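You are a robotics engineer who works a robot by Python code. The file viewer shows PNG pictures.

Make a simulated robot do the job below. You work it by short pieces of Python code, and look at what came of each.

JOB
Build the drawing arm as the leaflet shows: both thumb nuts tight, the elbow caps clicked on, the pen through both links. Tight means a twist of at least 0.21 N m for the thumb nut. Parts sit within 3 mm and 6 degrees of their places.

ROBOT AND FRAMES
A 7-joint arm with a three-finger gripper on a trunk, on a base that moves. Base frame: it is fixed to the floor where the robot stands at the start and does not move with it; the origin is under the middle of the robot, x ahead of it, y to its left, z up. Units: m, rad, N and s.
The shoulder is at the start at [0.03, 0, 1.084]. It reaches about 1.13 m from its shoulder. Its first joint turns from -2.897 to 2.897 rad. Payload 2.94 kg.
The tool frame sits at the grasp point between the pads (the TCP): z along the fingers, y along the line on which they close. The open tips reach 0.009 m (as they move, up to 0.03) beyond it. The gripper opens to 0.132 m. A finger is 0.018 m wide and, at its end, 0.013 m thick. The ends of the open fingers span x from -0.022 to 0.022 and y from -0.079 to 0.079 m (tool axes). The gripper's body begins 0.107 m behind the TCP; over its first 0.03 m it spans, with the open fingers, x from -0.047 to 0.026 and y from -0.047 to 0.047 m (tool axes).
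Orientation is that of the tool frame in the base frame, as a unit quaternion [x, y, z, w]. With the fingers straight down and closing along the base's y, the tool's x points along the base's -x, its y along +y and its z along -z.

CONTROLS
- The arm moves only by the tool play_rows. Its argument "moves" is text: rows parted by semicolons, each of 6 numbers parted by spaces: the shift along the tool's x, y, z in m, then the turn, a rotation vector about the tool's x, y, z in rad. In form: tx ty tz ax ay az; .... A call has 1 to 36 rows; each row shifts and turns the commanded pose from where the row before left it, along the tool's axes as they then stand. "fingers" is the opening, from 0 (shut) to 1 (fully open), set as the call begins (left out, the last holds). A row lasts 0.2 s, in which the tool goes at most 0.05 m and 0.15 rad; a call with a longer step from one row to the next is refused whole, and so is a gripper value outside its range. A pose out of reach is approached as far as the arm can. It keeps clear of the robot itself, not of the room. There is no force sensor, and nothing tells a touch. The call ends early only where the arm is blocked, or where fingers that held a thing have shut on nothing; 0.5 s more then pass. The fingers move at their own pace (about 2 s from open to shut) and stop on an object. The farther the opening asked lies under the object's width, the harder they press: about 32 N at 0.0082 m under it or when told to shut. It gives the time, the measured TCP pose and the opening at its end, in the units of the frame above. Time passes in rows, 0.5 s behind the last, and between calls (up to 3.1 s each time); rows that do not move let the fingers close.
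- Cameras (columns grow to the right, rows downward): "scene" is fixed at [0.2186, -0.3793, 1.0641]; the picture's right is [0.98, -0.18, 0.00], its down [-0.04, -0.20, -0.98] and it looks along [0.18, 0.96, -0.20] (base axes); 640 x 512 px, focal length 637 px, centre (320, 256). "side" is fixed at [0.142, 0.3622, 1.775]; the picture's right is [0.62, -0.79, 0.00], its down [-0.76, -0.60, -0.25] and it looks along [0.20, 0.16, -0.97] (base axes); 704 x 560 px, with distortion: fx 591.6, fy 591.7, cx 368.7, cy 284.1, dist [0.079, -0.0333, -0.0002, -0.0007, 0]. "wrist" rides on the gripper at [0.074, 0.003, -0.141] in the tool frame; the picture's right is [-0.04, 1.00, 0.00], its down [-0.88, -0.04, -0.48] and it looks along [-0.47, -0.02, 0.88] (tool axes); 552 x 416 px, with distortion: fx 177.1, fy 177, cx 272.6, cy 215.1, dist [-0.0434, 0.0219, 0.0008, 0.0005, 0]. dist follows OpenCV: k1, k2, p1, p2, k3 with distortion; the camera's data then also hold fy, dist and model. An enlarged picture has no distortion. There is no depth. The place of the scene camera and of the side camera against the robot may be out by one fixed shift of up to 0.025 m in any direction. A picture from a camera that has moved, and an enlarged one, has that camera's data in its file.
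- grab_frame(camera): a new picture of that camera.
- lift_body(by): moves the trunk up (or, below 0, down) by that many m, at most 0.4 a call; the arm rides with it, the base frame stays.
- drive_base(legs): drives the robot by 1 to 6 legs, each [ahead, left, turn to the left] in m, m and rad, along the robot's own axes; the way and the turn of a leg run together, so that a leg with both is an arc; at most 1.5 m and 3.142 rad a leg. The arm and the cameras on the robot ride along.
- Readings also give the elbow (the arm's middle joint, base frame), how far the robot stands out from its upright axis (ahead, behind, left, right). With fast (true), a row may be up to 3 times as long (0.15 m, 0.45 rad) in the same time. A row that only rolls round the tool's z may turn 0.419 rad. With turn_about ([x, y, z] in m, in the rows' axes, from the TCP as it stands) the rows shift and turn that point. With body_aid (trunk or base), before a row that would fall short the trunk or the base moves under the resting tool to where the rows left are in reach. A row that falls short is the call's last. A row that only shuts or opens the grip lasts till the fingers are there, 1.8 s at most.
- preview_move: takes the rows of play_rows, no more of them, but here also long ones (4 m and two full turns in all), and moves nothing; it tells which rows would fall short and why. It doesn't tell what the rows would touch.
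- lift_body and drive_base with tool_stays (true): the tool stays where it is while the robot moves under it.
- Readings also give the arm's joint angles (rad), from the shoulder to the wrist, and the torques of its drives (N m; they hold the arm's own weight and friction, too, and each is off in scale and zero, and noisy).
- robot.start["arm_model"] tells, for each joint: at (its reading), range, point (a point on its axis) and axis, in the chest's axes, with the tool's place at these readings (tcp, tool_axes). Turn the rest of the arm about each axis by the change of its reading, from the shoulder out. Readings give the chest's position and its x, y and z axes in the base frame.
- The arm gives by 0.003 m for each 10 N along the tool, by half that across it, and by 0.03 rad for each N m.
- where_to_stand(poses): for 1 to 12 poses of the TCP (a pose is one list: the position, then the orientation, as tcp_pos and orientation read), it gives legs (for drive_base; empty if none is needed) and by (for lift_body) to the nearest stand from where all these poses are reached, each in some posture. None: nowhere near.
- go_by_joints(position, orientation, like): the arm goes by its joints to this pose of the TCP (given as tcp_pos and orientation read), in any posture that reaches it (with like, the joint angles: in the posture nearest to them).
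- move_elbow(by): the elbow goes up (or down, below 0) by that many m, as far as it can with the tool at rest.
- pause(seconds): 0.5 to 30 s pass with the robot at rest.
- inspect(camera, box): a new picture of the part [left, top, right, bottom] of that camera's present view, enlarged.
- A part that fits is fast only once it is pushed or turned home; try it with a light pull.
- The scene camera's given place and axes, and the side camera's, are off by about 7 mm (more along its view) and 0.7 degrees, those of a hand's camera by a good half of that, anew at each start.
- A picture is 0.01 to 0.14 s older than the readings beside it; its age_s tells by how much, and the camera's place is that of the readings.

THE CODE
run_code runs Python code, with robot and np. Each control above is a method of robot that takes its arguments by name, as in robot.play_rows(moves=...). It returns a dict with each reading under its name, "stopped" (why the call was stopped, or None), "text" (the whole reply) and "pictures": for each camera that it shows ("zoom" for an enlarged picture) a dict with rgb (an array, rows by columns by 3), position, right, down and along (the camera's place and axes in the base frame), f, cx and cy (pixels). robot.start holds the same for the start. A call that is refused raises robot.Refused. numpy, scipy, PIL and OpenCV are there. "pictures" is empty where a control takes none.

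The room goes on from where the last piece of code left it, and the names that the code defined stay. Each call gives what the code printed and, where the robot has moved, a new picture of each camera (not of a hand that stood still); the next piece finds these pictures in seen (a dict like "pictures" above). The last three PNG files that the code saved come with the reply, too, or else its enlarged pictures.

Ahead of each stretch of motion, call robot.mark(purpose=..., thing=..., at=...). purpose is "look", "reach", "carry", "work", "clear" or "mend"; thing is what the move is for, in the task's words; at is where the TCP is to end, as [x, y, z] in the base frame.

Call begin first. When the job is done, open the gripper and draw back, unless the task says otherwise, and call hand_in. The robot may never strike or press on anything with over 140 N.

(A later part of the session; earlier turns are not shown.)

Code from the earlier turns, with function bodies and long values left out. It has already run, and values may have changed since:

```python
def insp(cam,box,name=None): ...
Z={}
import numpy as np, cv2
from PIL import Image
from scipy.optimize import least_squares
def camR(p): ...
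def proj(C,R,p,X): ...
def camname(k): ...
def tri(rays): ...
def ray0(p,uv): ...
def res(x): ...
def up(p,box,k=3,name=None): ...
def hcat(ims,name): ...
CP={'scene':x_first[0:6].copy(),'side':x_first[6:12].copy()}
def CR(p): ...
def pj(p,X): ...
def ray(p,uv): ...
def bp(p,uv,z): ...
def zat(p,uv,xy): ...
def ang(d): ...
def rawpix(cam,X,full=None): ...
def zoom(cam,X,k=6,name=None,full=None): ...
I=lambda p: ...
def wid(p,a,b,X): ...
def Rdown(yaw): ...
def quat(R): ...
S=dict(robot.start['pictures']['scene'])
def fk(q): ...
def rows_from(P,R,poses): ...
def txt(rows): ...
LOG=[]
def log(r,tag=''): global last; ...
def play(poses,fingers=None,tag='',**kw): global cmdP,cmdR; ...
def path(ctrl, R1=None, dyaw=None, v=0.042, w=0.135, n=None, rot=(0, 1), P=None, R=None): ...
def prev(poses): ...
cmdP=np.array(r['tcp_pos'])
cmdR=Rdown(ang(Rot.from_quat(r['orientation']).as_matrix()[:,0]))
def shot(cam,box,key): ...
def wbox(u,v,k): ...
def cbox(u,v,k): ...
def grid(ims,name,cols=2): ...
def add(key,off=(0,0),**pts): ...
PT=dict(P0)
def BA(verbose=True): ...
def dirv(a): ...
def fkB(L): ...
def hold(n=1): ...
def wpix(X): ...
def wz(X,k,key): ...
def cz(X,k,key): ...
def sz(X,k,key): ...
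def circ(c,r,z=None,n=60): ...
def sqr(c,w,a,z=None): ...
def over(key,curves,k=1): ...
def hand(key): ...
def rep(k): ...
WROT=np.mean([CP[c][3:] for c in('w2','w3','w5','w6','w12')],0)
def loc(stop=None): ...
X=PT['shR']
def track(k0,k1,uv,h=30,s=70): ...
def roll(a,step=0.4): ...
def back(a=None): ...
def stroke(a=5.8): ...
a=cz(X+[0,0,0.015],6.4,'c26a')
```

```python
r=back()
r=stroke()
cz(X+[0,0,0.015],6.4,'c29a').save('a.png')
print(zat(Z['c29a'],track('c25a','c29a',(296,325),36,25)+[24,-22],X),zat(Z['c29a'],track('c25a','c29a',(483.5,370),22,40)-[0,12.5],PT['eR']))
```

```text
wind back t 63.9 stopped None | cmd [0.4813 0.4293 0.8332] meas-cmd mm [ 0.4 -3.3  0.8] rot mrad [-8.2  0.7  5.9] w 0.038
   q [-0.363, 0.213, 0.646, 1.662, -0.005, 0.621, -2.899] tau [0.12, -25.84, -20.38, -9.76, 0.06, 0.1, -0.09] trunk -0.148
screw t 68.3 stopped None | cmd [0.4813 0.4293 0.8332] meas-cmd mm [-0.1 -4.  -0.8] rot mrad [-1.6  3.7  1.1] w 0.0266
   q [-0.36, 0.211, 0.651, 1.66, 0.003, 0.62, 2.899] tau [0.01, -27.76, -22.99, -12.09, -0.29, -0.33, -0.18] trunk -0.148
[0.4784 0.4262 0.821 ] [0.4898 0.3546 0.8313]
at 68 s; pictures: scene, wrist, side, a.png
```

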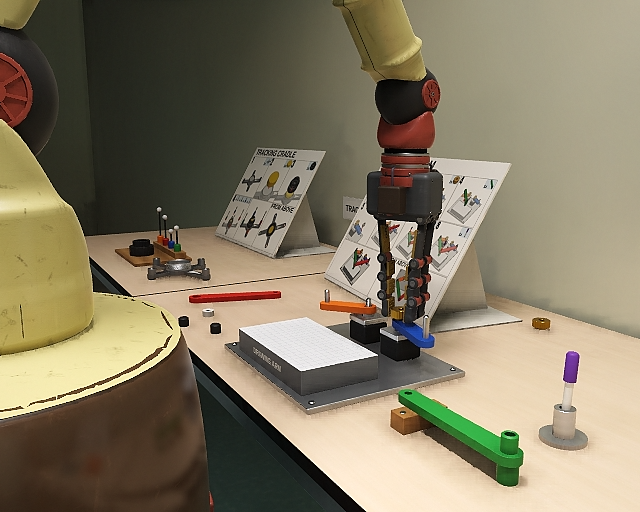

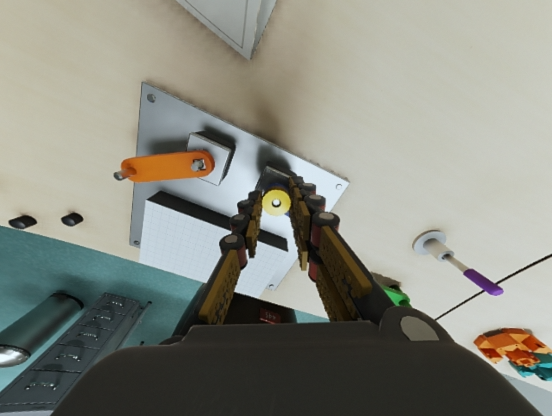

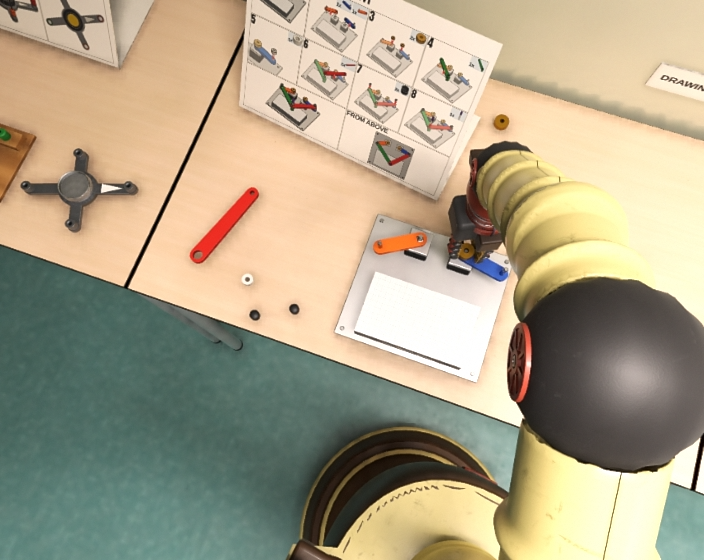

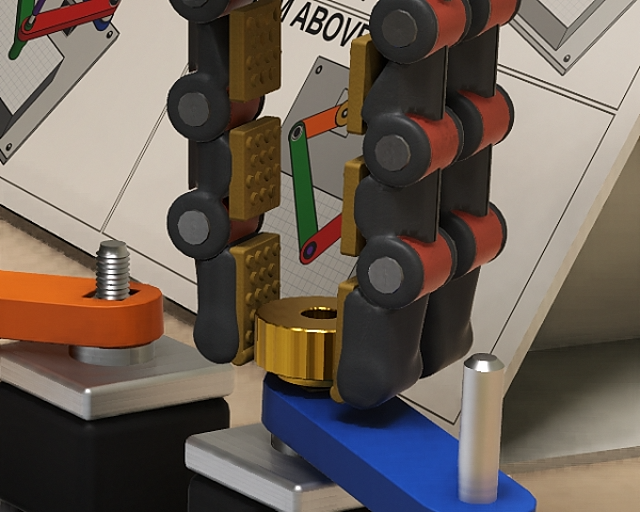

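```python
def pinz():
    cz(X+[0,0,0.015],6.4,'tmp');return zat(Z['tmp'],track('c25a','tmp',(483.5,375),18,40)-[0,17.5],PT['eR'])
r=back()
r=stroke(2.2);print(pinz())
grid([cz(X+[0,0,0.015],6.4,'c31a'),wz(X+[0,0,0.003],8,'w31')],'a.png')
```

```text
wind back t 73.0 stopped None | cmd [0.4813 0.4293 0.8332] meas-cmd mm [-0.2 -3.8  1.7] rot mrad [-2.3  1.7  1. ] w 0.0378
   q [-0.363, 0.211, 0.644, 1.667, 0.0, 0.616, -2.894] tau [0.23, -25.83, -20.11, -9.83, 0.09, 0.03, -0.13] trunk -0.148
screw t 75.7 stopped None | cmd [0.4813 0.4293 0.8332] meas-cmd mm [-0.2 -5.   1. ] rot mrad [-6.8  2.5 -1.9] w 0.0271
   q [-0.365, 0.216, 0.642, 1.663, -0.009, 0.623, -0.686] tau [-2.97, -26.78, -22.05, -11.02, 0.75, -0.06, -0.14] trunk -0.148
[0.4897 0.3546 0.8315]
a.png tile 640 512
at 76 s; pictures: scene, wrist, side, a.png
```

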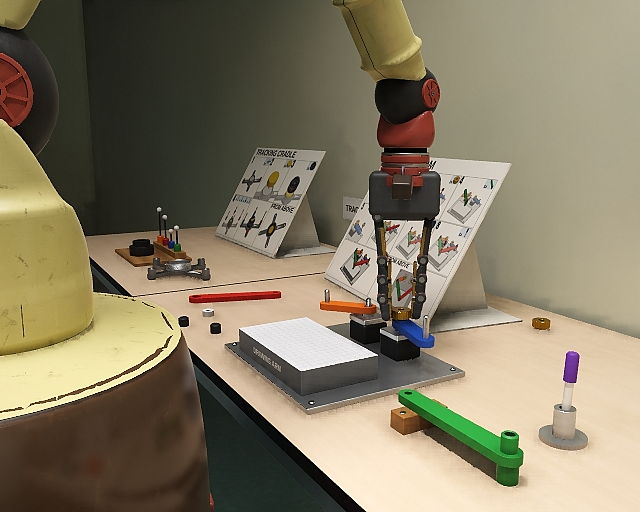

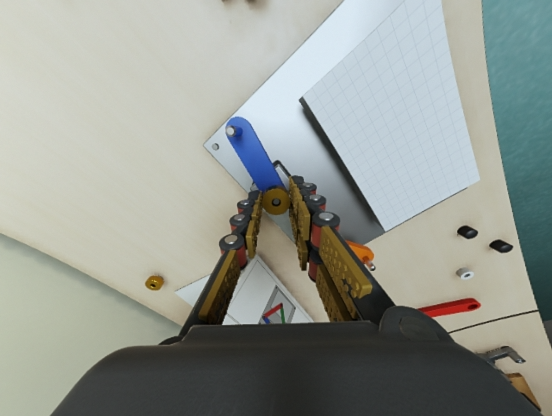

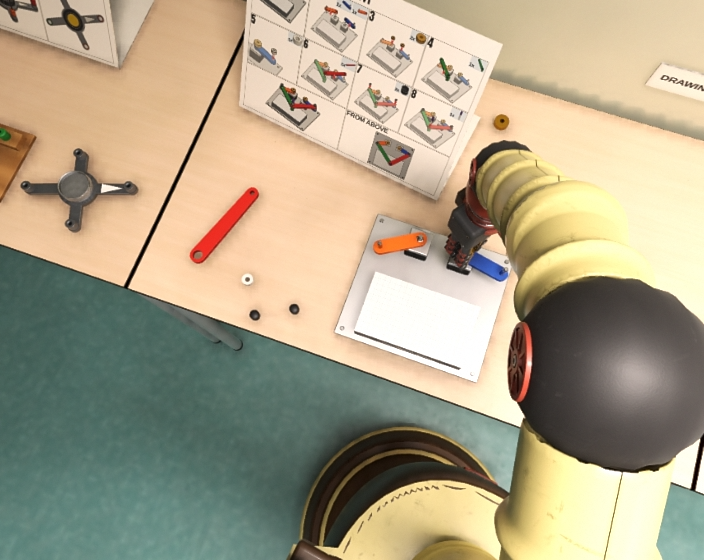

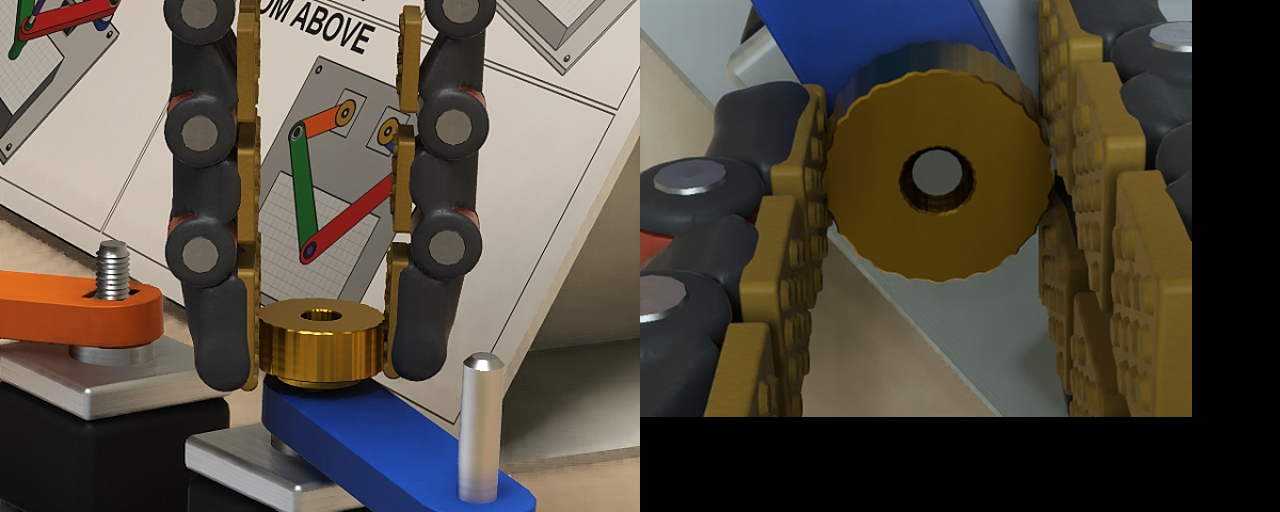

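```python
for a_ in(2.0,1.6):
    r=play(roll(a_,0.4),tag='screw');print(pinz())
    if abs(r['joint torques'][6]+0.12)>0.15:break
grid([cz(X+[0,0,0.015],6.4,'c33a'),wz(X+[0,0,0.003],8,'w33')],'a.png')
```

```text
screw t 77.1 stopped None | cmd [0.4813 0.4293 0.8332] meas-cmd mm [-0.6 -4.9  0.6] rot mrad [-6.3  0.3 -2.9] w 0.0271
   q [-0.365, 0.213, 0.646, 1.667, -0.009, 0.616, 1.316] tau [-2.83, -27.14, -21.61, -10.81, 0.69, -0.1, -0.08] trunk -0.148
[0.4895 0.3547 0.8329]
screw t 78.4 stopped None | cmd [0.4813 0.4293 0.8332] meas-cmd mm [-0.9 -5.2 -0.4] rot mrad [-1.8 -0.8 -6.8] w 0.0271
   q [-0.363, 0.209, 0.648, 1.667, -0.003, 0.613, 2.915] tau [-1.73, -26.5, -21.37, -9.91, 0.4, 0.51, -0.11] trunk -0.148
[0.4892 0.3548 0.8341]
a.png tile 640 512
at 78 s; pictures: scene, wrist, side, a.png
```

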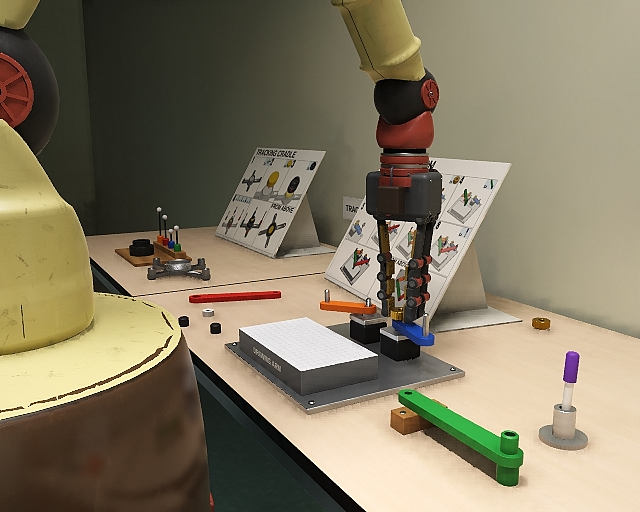

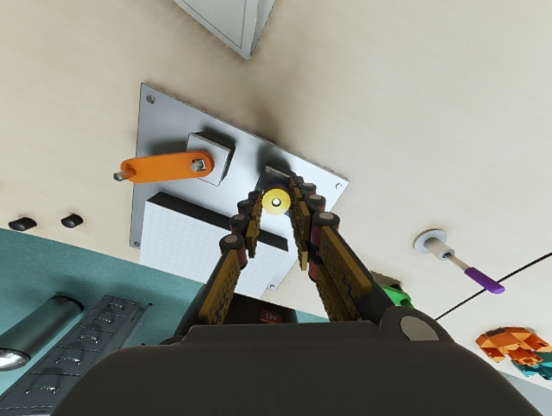

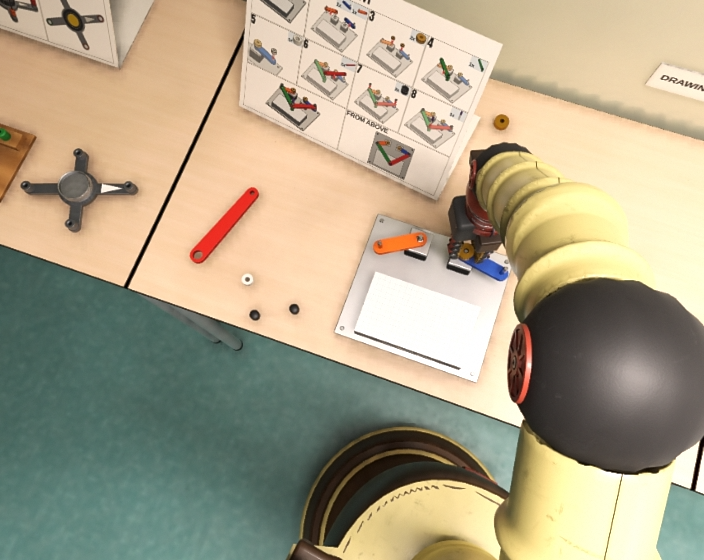

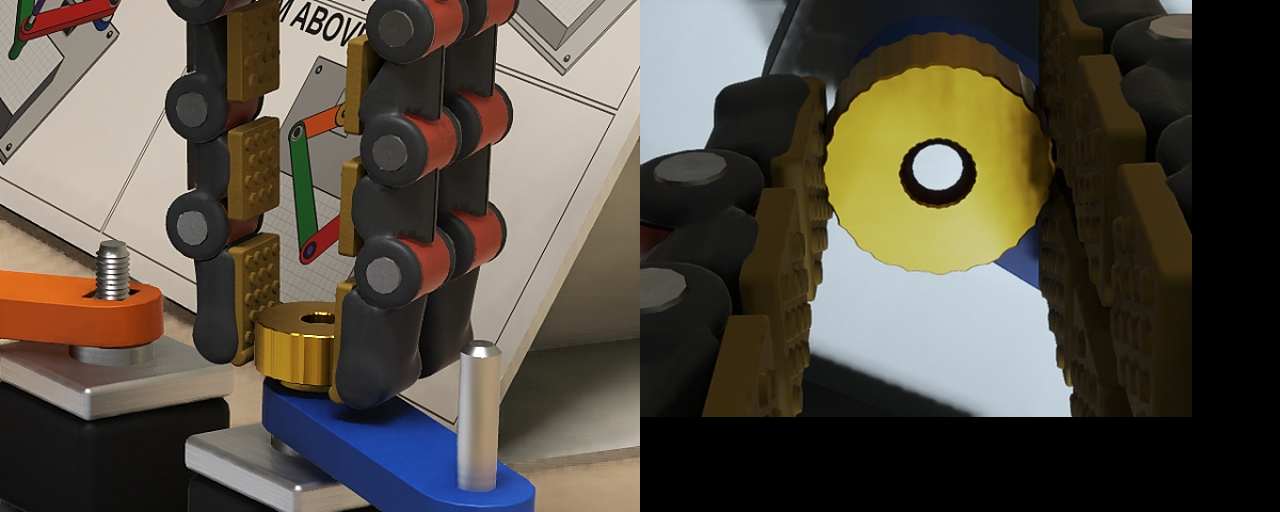

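```python
r=back(4.15)
r=stroke(1.6);print(pinz())
for i in range(6):
    if abs(r['joint torques'][6]+0.12)>0.13:break
    r=play(roll(0.3),tag='screw');print(pinz())
grid([cz(X+[0,0,0.015],6.4,'c36a'),wz(X+[0,0,0.003],8,'w36')],'a.png')
```

```text
wind back t 82.2 stopped None | cmd [0.4813 0.4293 0.8332] meas-cmd mm [ 0.3 -3.   1.7] rot mrad [-7.2  0.6 -1.1] w 0.0379
   q [-0.363, 0.216, 0.637, 1.667, -0.005, 0.62, -1.241] tau [0.05, -24.94, -20.17, -10.08, 0.06, 0.24, -0.13] trunk -0.148
screw t 84.5 stopped None | cmd [0.4813 0.4293 0.8332] meas-cmd mm [-1.2 -4.9 -0.5] rot mrad [-2.6  5.8 -3.7] w 0.0268
   q [-0.36, 0.216, 0.639, 1.667, 0.002, 0.62, 0.354] tau [-1.16, -26.36, -20.62, -9.87, 0.59, 0.01, -0.09] trunk -0.148
[0.4889 0.3549 0.8354]
screw t 85.2 stopped None | cmd [0.4813 0.4293 0.8332] meas-cmd mm [-1.5 -5.  -0.5] rot mrad [-2.2 -3.9 -6.1] w 0.0268
   q [-0.363, 0.211, 0.642, 1.672, -0.007, 0.613, 0.667] tau [-1.57, -26.03, -20.62, -10.04, 0.41, 0.2, -0.11] trunk -0.148
[0.4888 0.355  0.8356]
screw t 85.7 stopped None | cmd [0.4813 0.4293 0.8332] meas-cmd mm [-1.6 -5.1 -0.6] rot mrad [-4.3 -1.2  1.5] w 0.0268
   q [-0.363, 0.211, 0.642, 1.67, -0.007, 0.613, 0.956] tau [-1.59, -25.93, -20.47, -10.05, 0.61, 0.13, 0.02] trunk -0.148
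[0.4888 0.355  0.8356]
a.png tile 640 512
at 86 s; pictures: scene, wrist, side, a.png
```

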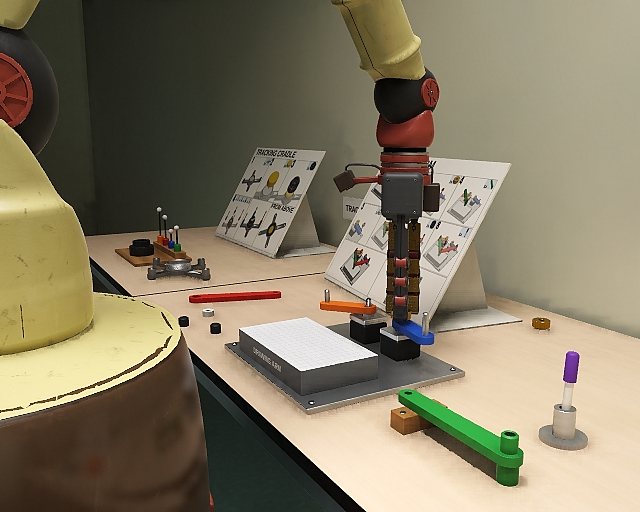

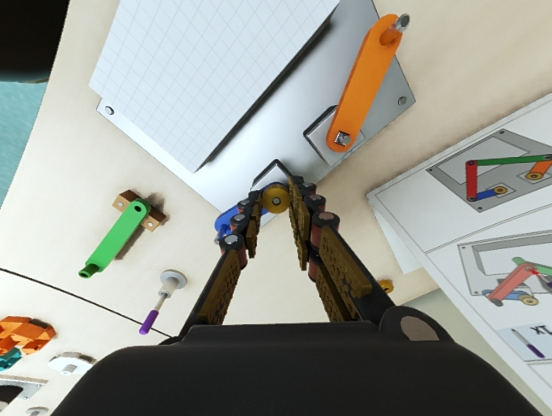

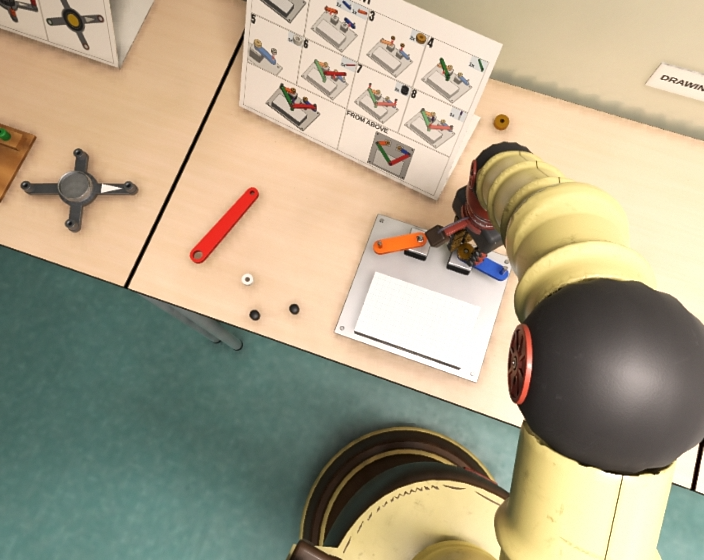

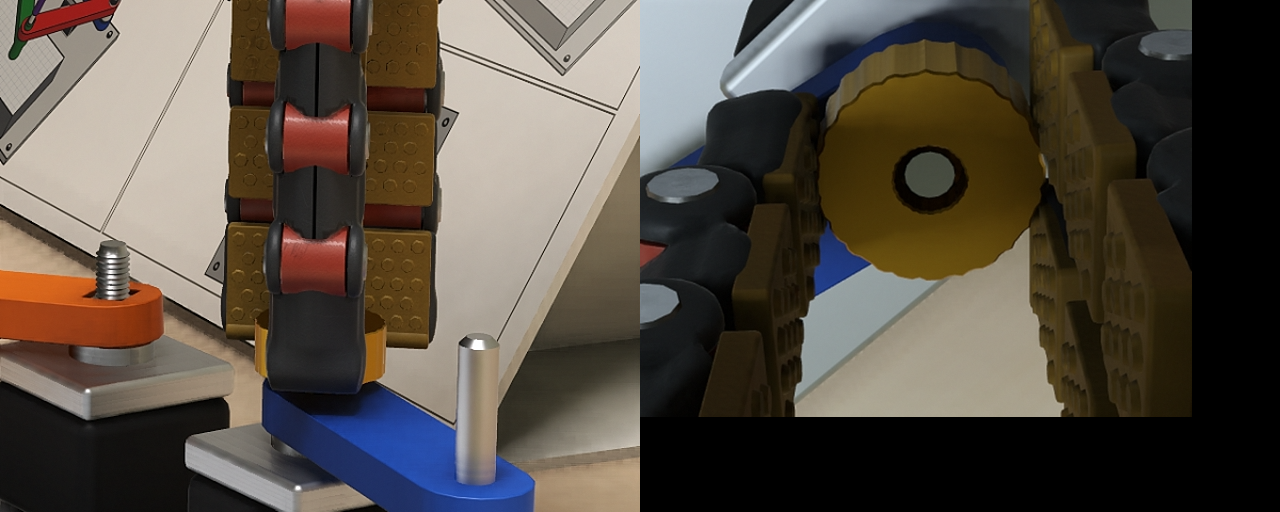

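```python
T0=np.mean([L['joint torques'][6] for L in LOG[:22]]);print(T0,np.std([L['joint torques'][6] for L in LOG[:22]]))
ims=[I(Z['w36'])]
for i in range(3):
    r=play(roll(0.2),tag='tighten');print('twist',r['joint torques'][6]-T0)
    ims.append(wz(X+[0,0,0.003],8,'tmp'))
    if r['joint torques'][6]-T0>0.33:break
grid(ims,'a.png')
```

```text
-0.11636363636363636 0.03972009504536996
tighten t 86.4 stopped None | cmd [0.4813 0.4293 0.8332] meas-cmd mm [-1.2 -5.2  0.2] rot mrad [-7.7  2.3  3.4] w 0.0268
   q [-0.361, 0.215, 0.641, 1.669, -0.007, 0.618, 1.157] tau [0.4, -25.87, -21.67, -11.47, 0.14, -0.51, 0.09] trunk -0.148
twist 0.20636363636363636
tighten t 87.0 stopped None | cmd [0.4813 0.4293 0.8332] meas-cmd mm [-1.2 -4.8  0.2] rot mrad [-5.1  8.6  8.5] w 0.0268
   q [-0.361, 0.218, 0.641, 1.665, -0.003, 0.623, 1.347] tau [-0.17, -26.75, -21.85, -11.83, 0.44, -1.01, 0.11] trunk -0.148
twist 0.22636363636363638
tighten t 87.6 stopped None | cmd [0.4813 0.4293 0.8332] meas-cmd mm [-1.3 -4.7  0.2] rot mrad [-7.   3.8  6.3] w 0.0268
   q [-0.361, 0.216, 0.641, 1.667, -0.002, 0.621, 1.55] tau [0.71, -26.73, -21.47, -11.63, 0.2, -0.77, 0.17] trunk -0.148
twist 0.2863636363636364
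a.png tile 552 417
at 88 s; pictures: scene, wrist, side, a.png
```

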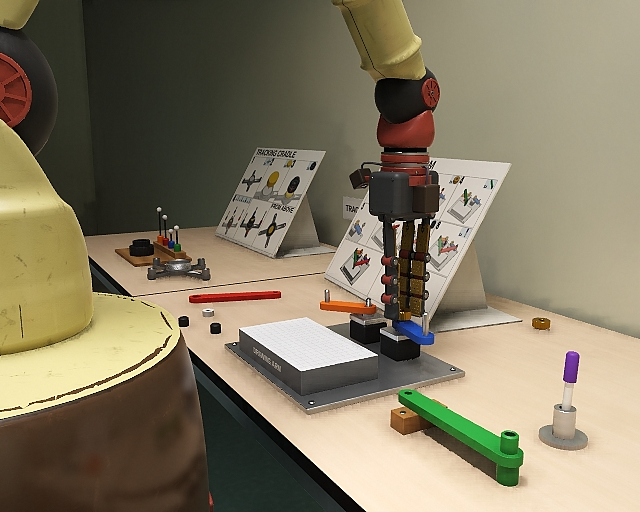

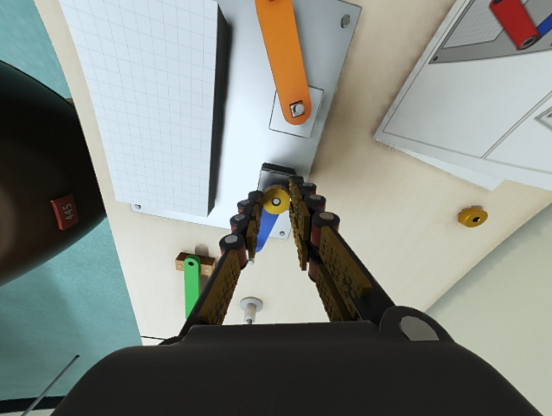

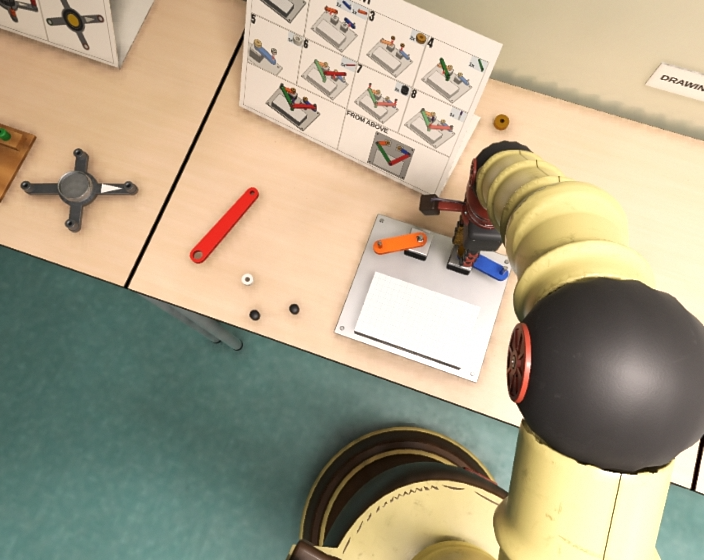

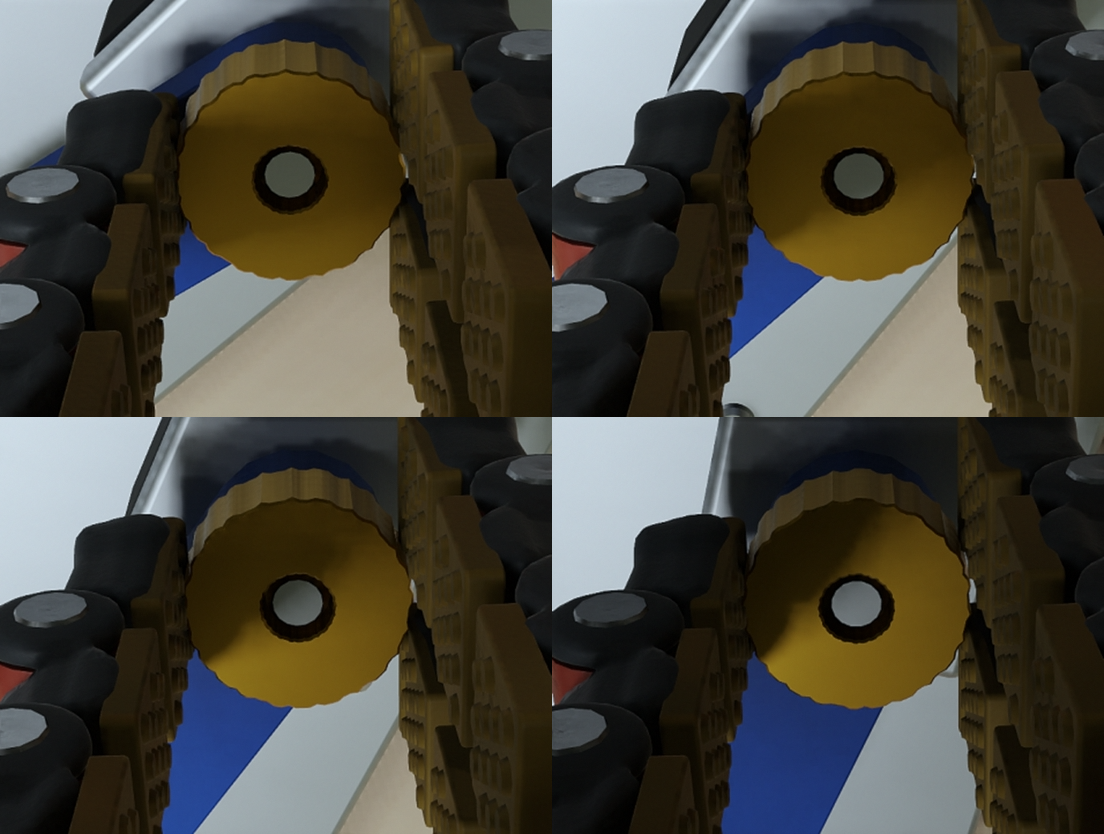

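```python
ts=[robot.pause(seconds=0.5)['joint torques'][6] for _ in range(4)];print(ts,np.mean(ts)-T0)
def nutphase(im_key,c,z):
    # ridge phase of the nut's top outline, in the base frame (deg, modulo 15)
    p=Z[im_key];g=p['rgb'].astype(np.float32);th=np.radians(np.arange(0,360,1.0));rs=np.linspace(0.0125,0.0155,61)
    P=np.stack([c[0]+np.outer(np.cos(th),rs),c[1]+np.outer(np.sin(th),rs),np.full((360,61),z)],-1).reshape(-1,3)
    uv=(pj(p,P)-.5).astype(np.float32).reshape(360,61,2);s=cv2.remap(g,uv[...,0],uv[...,1],cv2.INTER_CUBIC)
    return s
wz(X+[0,0,0.003],8,'w39');CP[Z['w39']['cam']][3:]=WROT
c=bp(Z['w39'],(857-552,608-417),0.8195)
Image.fromarray(np.clip(nutphase('w39',c,0.8195).transpose(1,0,2)*1.5,0,255).astype(np.uint8)).resize((1440,244)).save('a.png')
```

```text
[0.04, 0.04, 0.01, 0.0] 0.13886363636363636
at 90 s; pictures: scene, wrist, side, a.png
```

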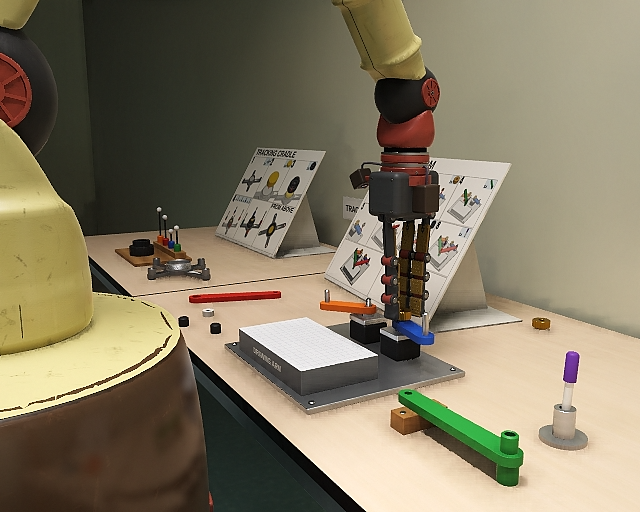

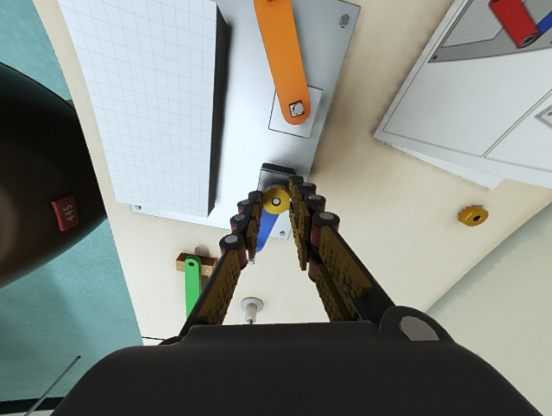

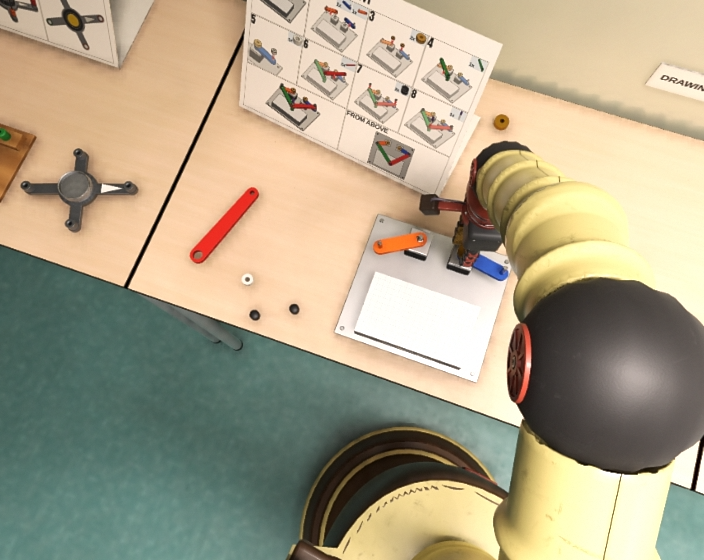

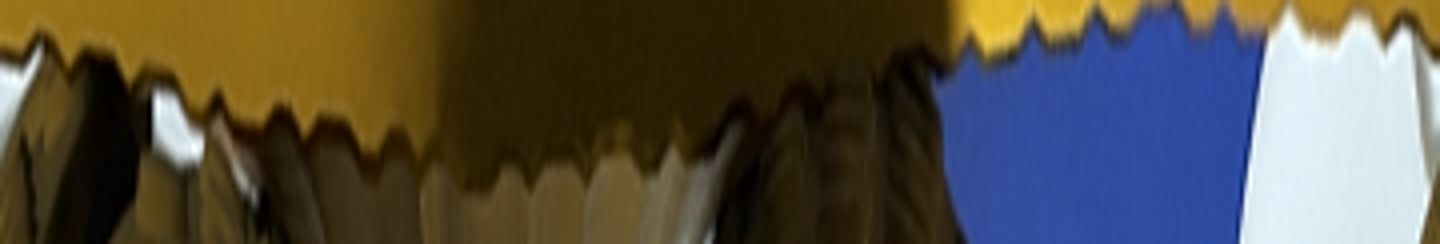

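```python
def phase(key,c0):
    p=Z[key];CP[p['cam']][3:]=WROT;c=c0.copy();z=c[2];h=ang(LOG[p['stop']-1]['cmdR'][:,0])
    th=np.radians(np.arange(0,360,1.0));rel=(np.degrees(th)-h+180)%360-180
    m=(np.abs(rel)>115)|(np.abs(rel)<55)
    for it in range(3):
        s=cv2.GaussianBlur(nutphase(key,c,z),(0,0),sigmaX=2,sigmaY=0.6);gr=np.linalg.norm(np.gradient(s,axis=1),axis=2);rr=0.0125+gr.argmax(1)*0.00005
        A=np.c_[np.ones(360),np.cos(th),np.sin(th),np.cos(24*th),np.sin(24*th)]
        co=least_squares(lambda x:(A@x-rr)[m]*1e4,[0.014,0,0,0,0],loss='soft_l1').x;c[:2]+=co[1:3]
    return (np.degrees(np.arctan2(co[4],co[3]))/24)%15,np.hypot(co[3],co[4])*1e3,co[0]
print(phase('w39',c))
raw=np.linalg.solve(CR(Z['w39'])[1],c-CR(Z['w39'])[0])
def nutnow(key):
    im=wz(X+[0,0,0.003],8,key);CP[Z[key]['cam']][3:]=WROT;C_,R__=CR(Z[key]);print('phase',phase(key,C_+R__@raw));return im
ims=[I(Z['w39'])]
r=play(roll(0.2),tag='tighten');print('twist',r['joint torques'][6]-T0);ims.append(nutnow('w40'))
grid(ims,'a.png')
```

```text
(np.float64(13.392611012157246), np.float64(0.14186806500953558), np.float64(0.013654707850585899))
tighten t 90.2 stopped None | cmd [0.4813 0.4293 0.8332] meas-cmd mm [ 0.2 -4.   1.5] rot mrad [-7.7  2.8 -1. ] w 0.0268
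   q [-0.363, 0.215, 0.642, 1.667, -0.005, 0.618, 1.759] tau [0.69, -25.96, -21.52, -11.79, -0.2, -0.63, 0.0] trunk -0.148
twist 0.11636363636363636
phase (np.float64(10.111548925648933), np.float64(0.13746642327587), np.float64(0.013544995487874443))
a.png tile 552 417
at 90 s; pictures: scene, wrist, side, a.png
```

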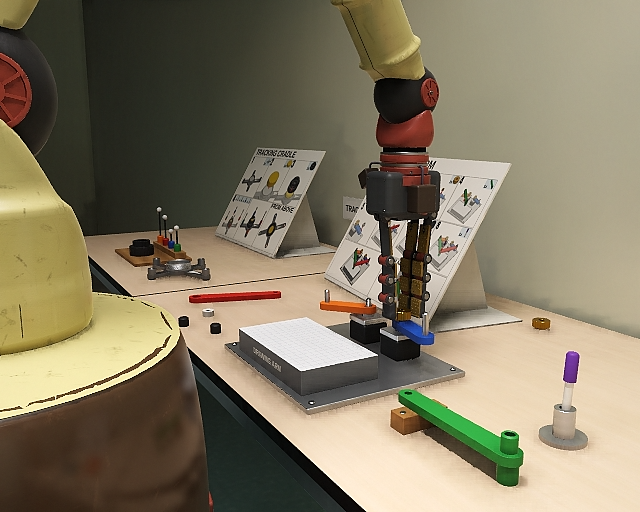

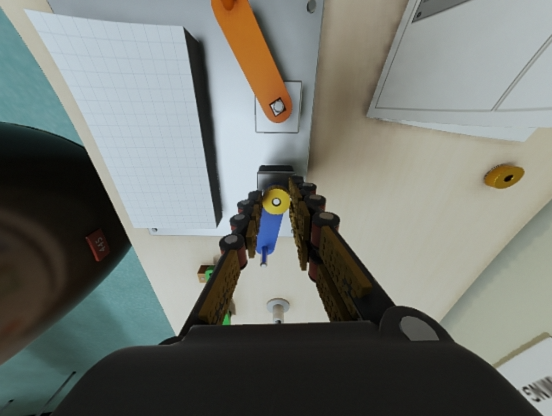

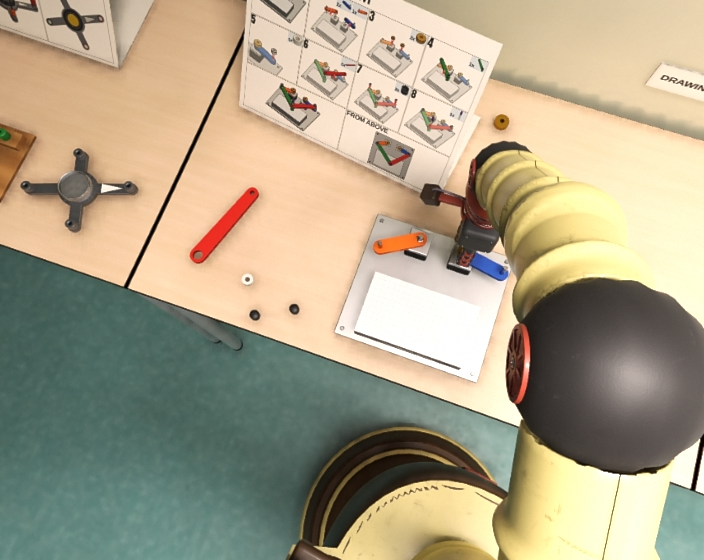

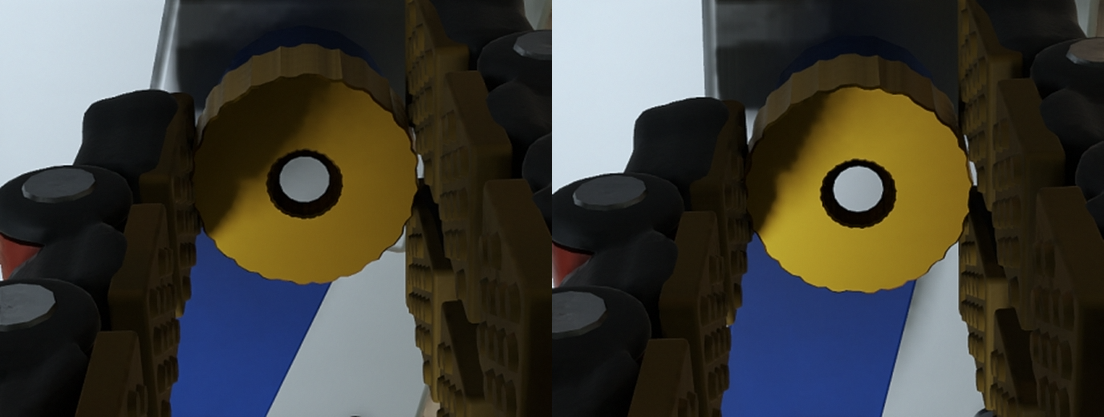

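```python
def nutph(key):
    wz(X+[0,0,0.003],8,key);CP[Z[key]['cam']][3:]=WROT;C_,R__=CR(Z[key]);return phase(key,C_+R__@raw)
ph=10.11;ims=[];small=0
for i in range(4):
    r=play(roll(0.26),tag='tighten');q=nutph('tmp');dd=(ph-q[0]+2)%15-2;ph=q[0];ims.append(I(Z['tmp']))
    print('twist',round(r['joint torques'][6]-T0,3),'nut turned',round(dd,2),q)
    small=small+1 if dd<0.7 else 0
    if small>=2 or r['joint torques'][6]-T0>0.36:break
grid(ims,'a.png')
```

```text
tighten t 90.9 stopped None | cmd [0.4813 0.4293 0.8332] meas-cmd mm [ 0.4 -4.3  1.8] rot mrad [0.  0.  0.8] w 0.0268
   q [-0.361, 0.211, 0.644, 1.669, 0.0, 0.614, 2.011] tau [0.39, -25.71, -21.82, -11.77, 0.04, -0.28, -0.02] trunk -0.148
twist 0.096 nut turned -0.05 (np.float64(10.160767982520607), np.float64(0.13964981673346266), np.float64(0.013461609264854088))
tighten t 91.4 stopped None | cmd [0.4813 0.4293 0.8332] meas-cmd mm [ 0.4 -4.3  1.9] rot mrad [-2.4  5.8  1.9] w 0.0268
   q [-0.36, 0.215, 0.641, 1.665, 0.002, 0.621, 2.269] tau [0.34, -26.05, -22.03, -12.18, 0.02, -0.77, 0.1] trunk -0.148
twist 0.216 nut turned 0.53 (np.float64(9.633760100485748), np.float64(0.14311854884942057), np.float64(0.013472667718987155))
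a.png tile 552 417
at 91 s; pictures: scene, wrist, side, a.png
```

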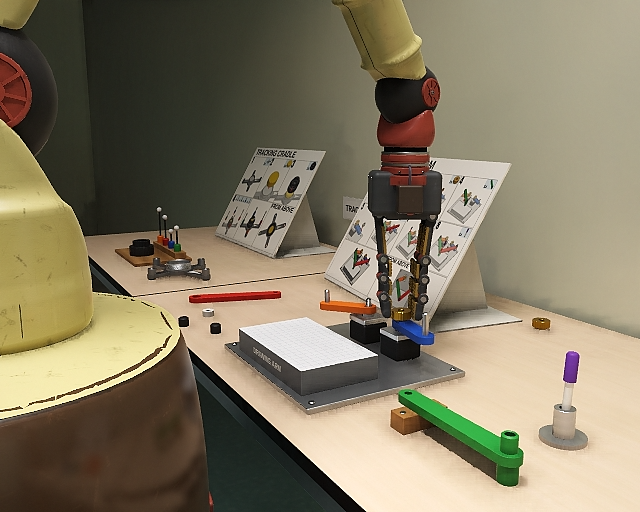

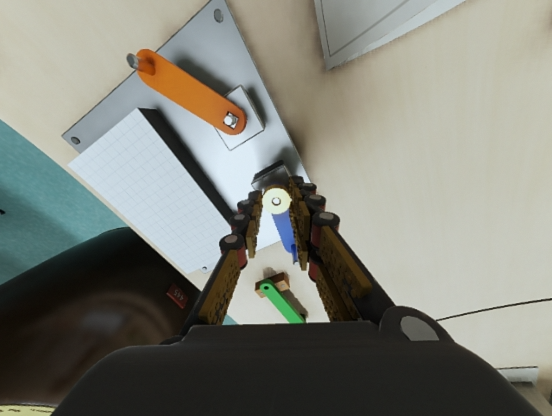

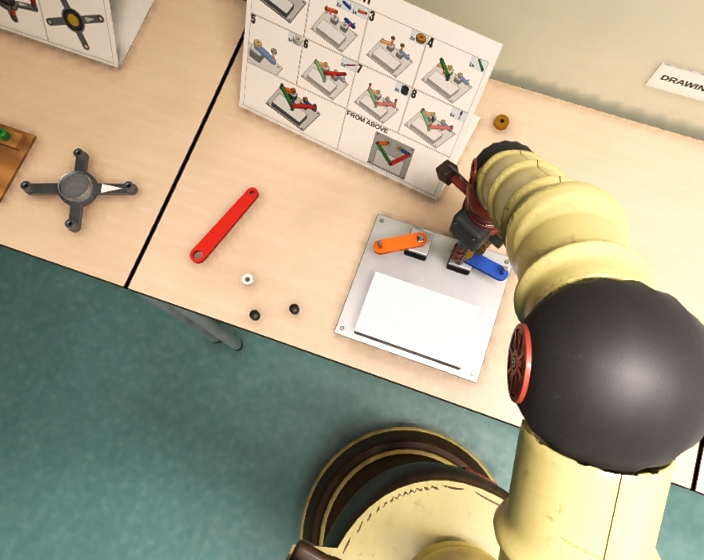

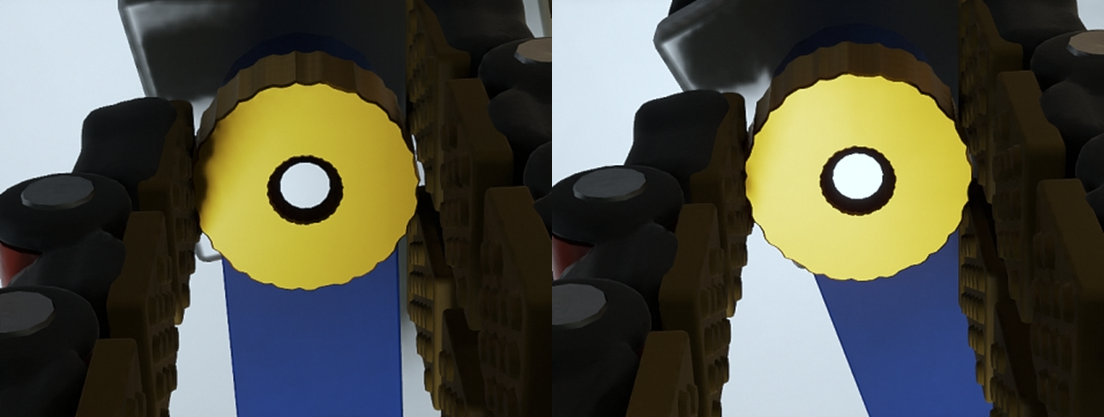

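```python
r=play(roll(0.13),tag='tighten');q=nutph('tmp');dd=(ph-q[0]+2)%15-2;ph=q[0]
print('twist',round(r['joint torques'][6]-T0,3),'nut turned',round(dd,2),q)
grid([cz(X+[0,0,0.015],6.4,'c43a'),I(Z['tmp'])],'a.png')
shot('scene',cbox(410,130,2.6),'c43b').save('b.png')
print('TR',tri([ray(S,(511,163)),ray(Z['s_all'],(502,44))]),'BR',tri([ray(S,(424,333)),ray(Z['s_all'],(438,198))]),PT['nB'])
print('stand corner',bp(Z['s_nB'],(158,245),0.748))
```

```text
tighten t 92.1 stopped None | cmd [0.4813 0.4293 0.8332] meas-cmd mm [ 0.3 -4.   2. ] rot mrad [-4.   2.  -0.2] w 0.0268
   q [-0.361, 0.211, 0.642, 1.669, 0.002, 0.616, 2.402] tau [-0.21, -26.69, -21.73, -11.6, 0.02, -0.45, 0.1] trunk -0.148
twist 0.216 nut turned -0.26 (np.float64(9.890286004030571), np.float64(0.14389639405328994), np.float64(0.01346051382158557))
a.png tile 640 512
TR [0.6983 0.5582 1.0108] BR [0.554  0.5308 0.7488] [0.7511 0.5273 0.7593]
stand corner [0.7394 0.5659 0.748 ]
at 92 s; pictures: scene, wrist, side, a.png, b.png
```

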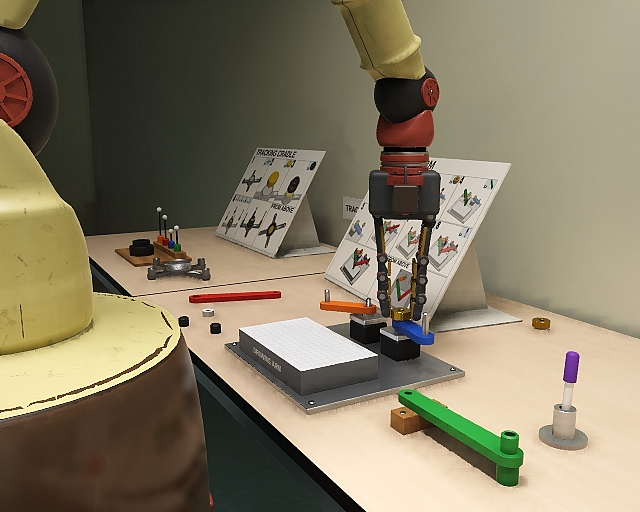

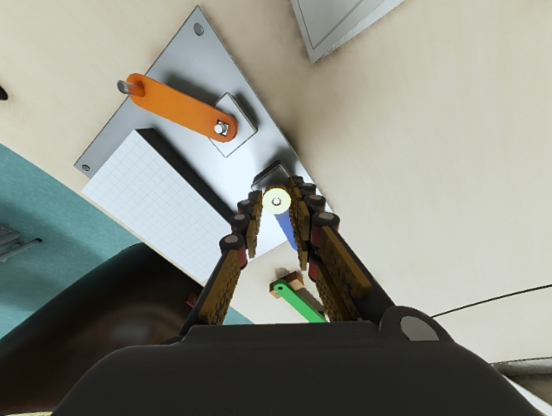

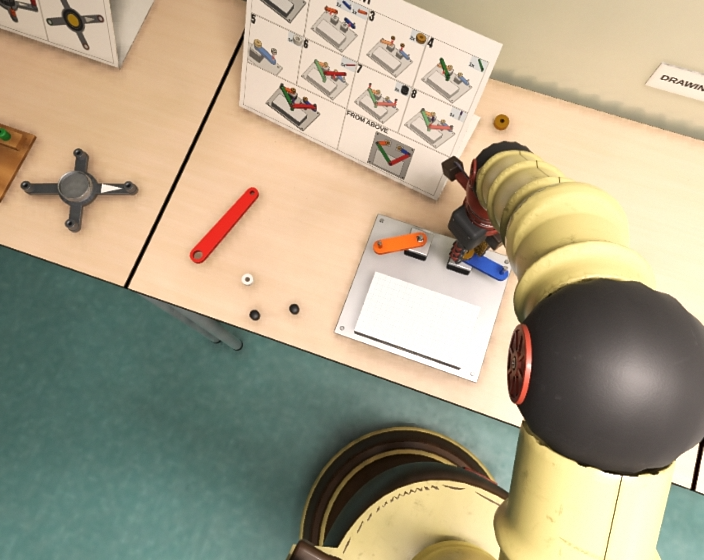

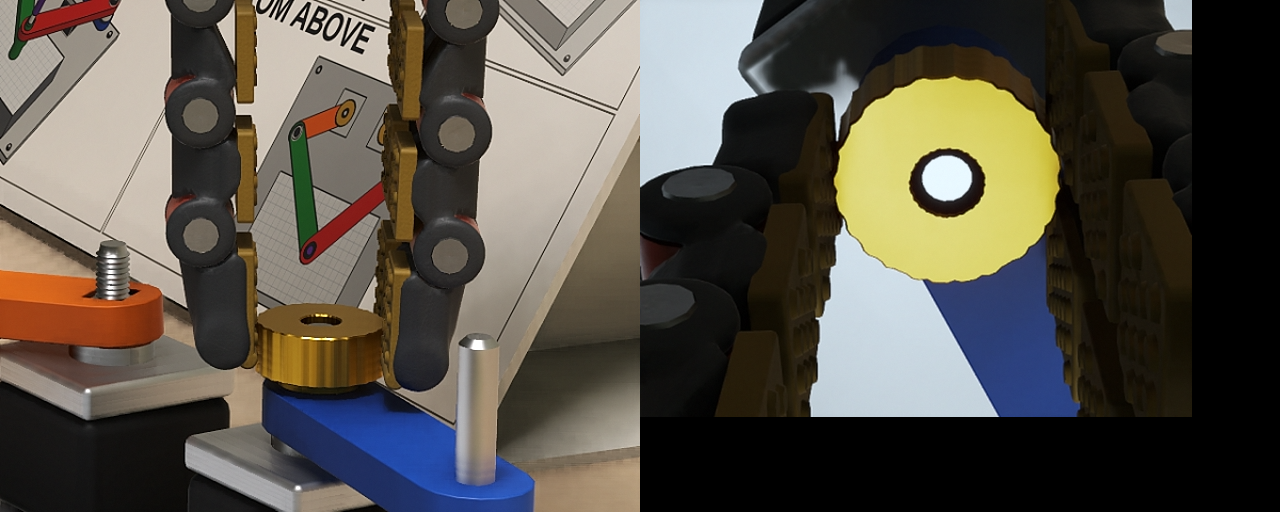

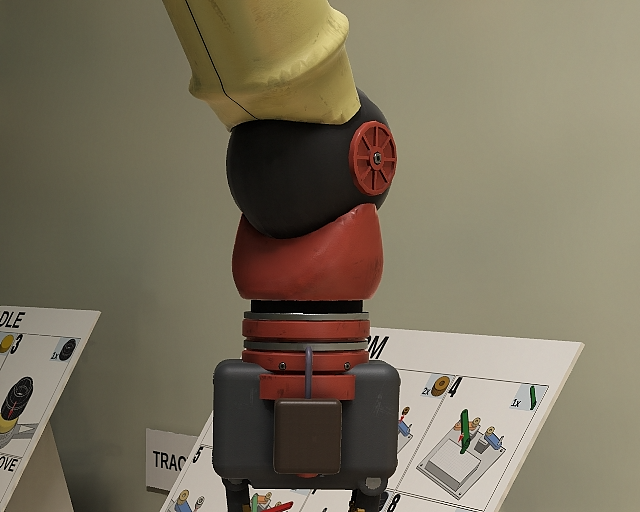

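```python
robot.mark(purpose='clear',thing='thumb nut',at=(cmdP+[0,0,0.03]).tolist())
r=play(hold(),fingers=0.041/0.132,tag='release nut A')
OFF=np.array([-0.0013,-0.0020,-0.0224])
want=PT['nB'].copy();want[2]=0.7490
tgtB=want-OFF
robot.mark(purpose='reach',thing='thumb nut',at=tgtB.tolist())
ps=path([cmdP+[0,0,0.04],[0.60,0.425,0.875],[0.76,0.43,0.81],tgtB+[0.005,-0.016,0.022]],Rdown(283),dyaw=208,rot=(0.03,1),w=0.146);prev(ps)
print(np.abs(np.array(rows_from(cmdP,cmdR,ps))).max(0))
r=play(ps,tag='near nut B')
grid([shot('scene',cbox(530,160,3),'c45b'),sz(np.array([0.72,0.54,1.01]),4,'s45')],'a.png')
grid([cz(want+[0,0,0.03],6.4,'c45a'),wz(want+[0,0,0.012],3,'w45a')],'b.png')
```

```text
release nut A t 92.9 stopped None | cmd [0.4813 0.4293 0.8332] meas-cmd mm [-0.2 -4.   2. ] rot mrad [-4.   2.  -0.2] w 0.0409
   q [-0.363, 0.211, 0.642, 1.669, 0.0, 0.618, 2.405] tau [-0.58, -25.49, -20.35, -9.68, -0.03, 0.15, -0.09] trunk -0.148
29 every row is in reach
[0.0133 0.0133 0.0118 0.     0.     0.1415]
near nut B t 99.1 stopped None | cmd [0.7574 0.5133 0.7934] meas-cmd mm [ 0.3 -6.4  0.3] rot mrad [-8.8  1.8  1.3] w 0.0409
   q [-0.267, 1.0, 0.274, 0.798, -0.005, 1.068, -1.326] tau [0.14, -42.65, -25.11, -13.3, 0.12, 0.12, -0.08] trunk -0.148
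Traceback (most recent call last):
  File "code58", line 11, in <module>
    grid([shot('scene',cbox(530,160,3),'c45b'),sz(np.array([0.72,0.54,1.01]),4,'s45')],'a.png')
                                               ~~^^^^^^^^^^^^^^^^^^^^^^^^^^^^^^^^^^^^
  File "code23", line 17, in sz
    u,v=rawpix('side',X);w,h_=704/k,560/k;return shot('side',[u-w/2,v-h_/2,u+w/2,v+h_/2],key)
                                                 ~~~~^^^^^^^^^^^^^^^^^^^^^^^^^^^^^^^^^^^^^^^^
  File "code17", line 3, in shot
    p=insp(cam,[int(round(b)) for b in box]);p['cam']=cam if cam!='wrist' else 'w%d'%len(LOG);p['stop']=len(LOG)
  File "code1", line 10, in insp
    r=robot.inspect(camera=cam,box=box)
Refused: -29 is not a number from 0 to 560
at 99 s; pictures: scene, wrist, side, 310_zoom.png
```

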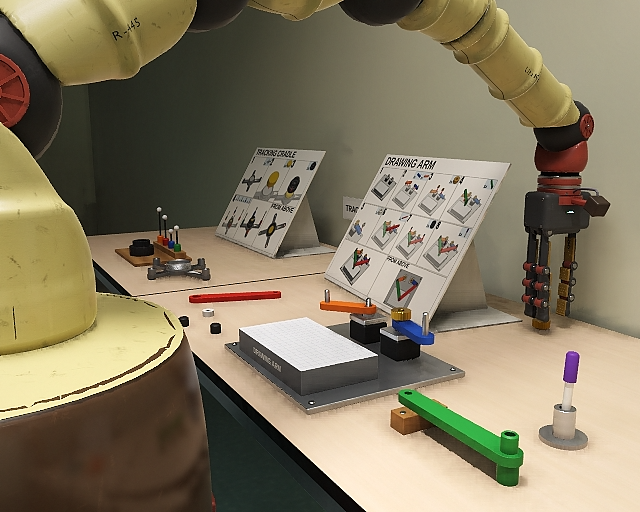

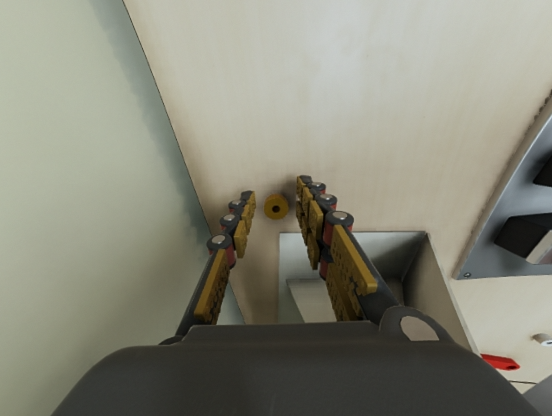

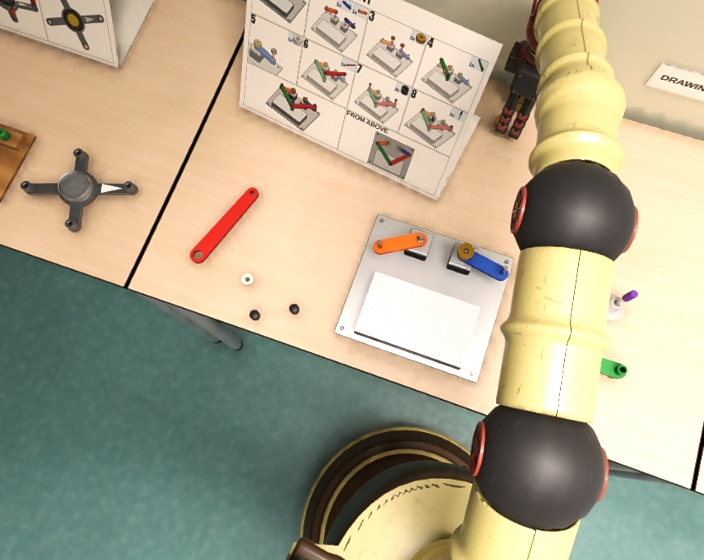

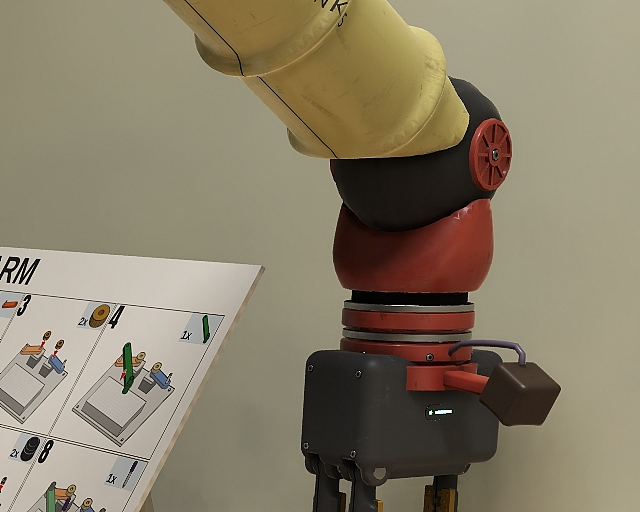

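```python
def sz(X,k,key):
    u,v=rawpix('side',X);w,h_=704/k,560/k;l=min(max(u-w/2,0),704-w);t=min(max(v-h_/2,0),560-h_);return shot('side',[l,t,l+w,t+h_],key)
grid([cz(want+[0,0,0.035],6.4,'c45a'),wz(want+[0,0,0.012],5,'w45a')],'b.png')
grid([wz(PT['sBL'],6,'w45b'),cz(PT['shR']+[0,0,0.015],6.4,'c45n')],'a.png')
```

```text
b.png tile 640 512
a.png tile 640 512
at 99 s; pictures: b.png, a.png
```

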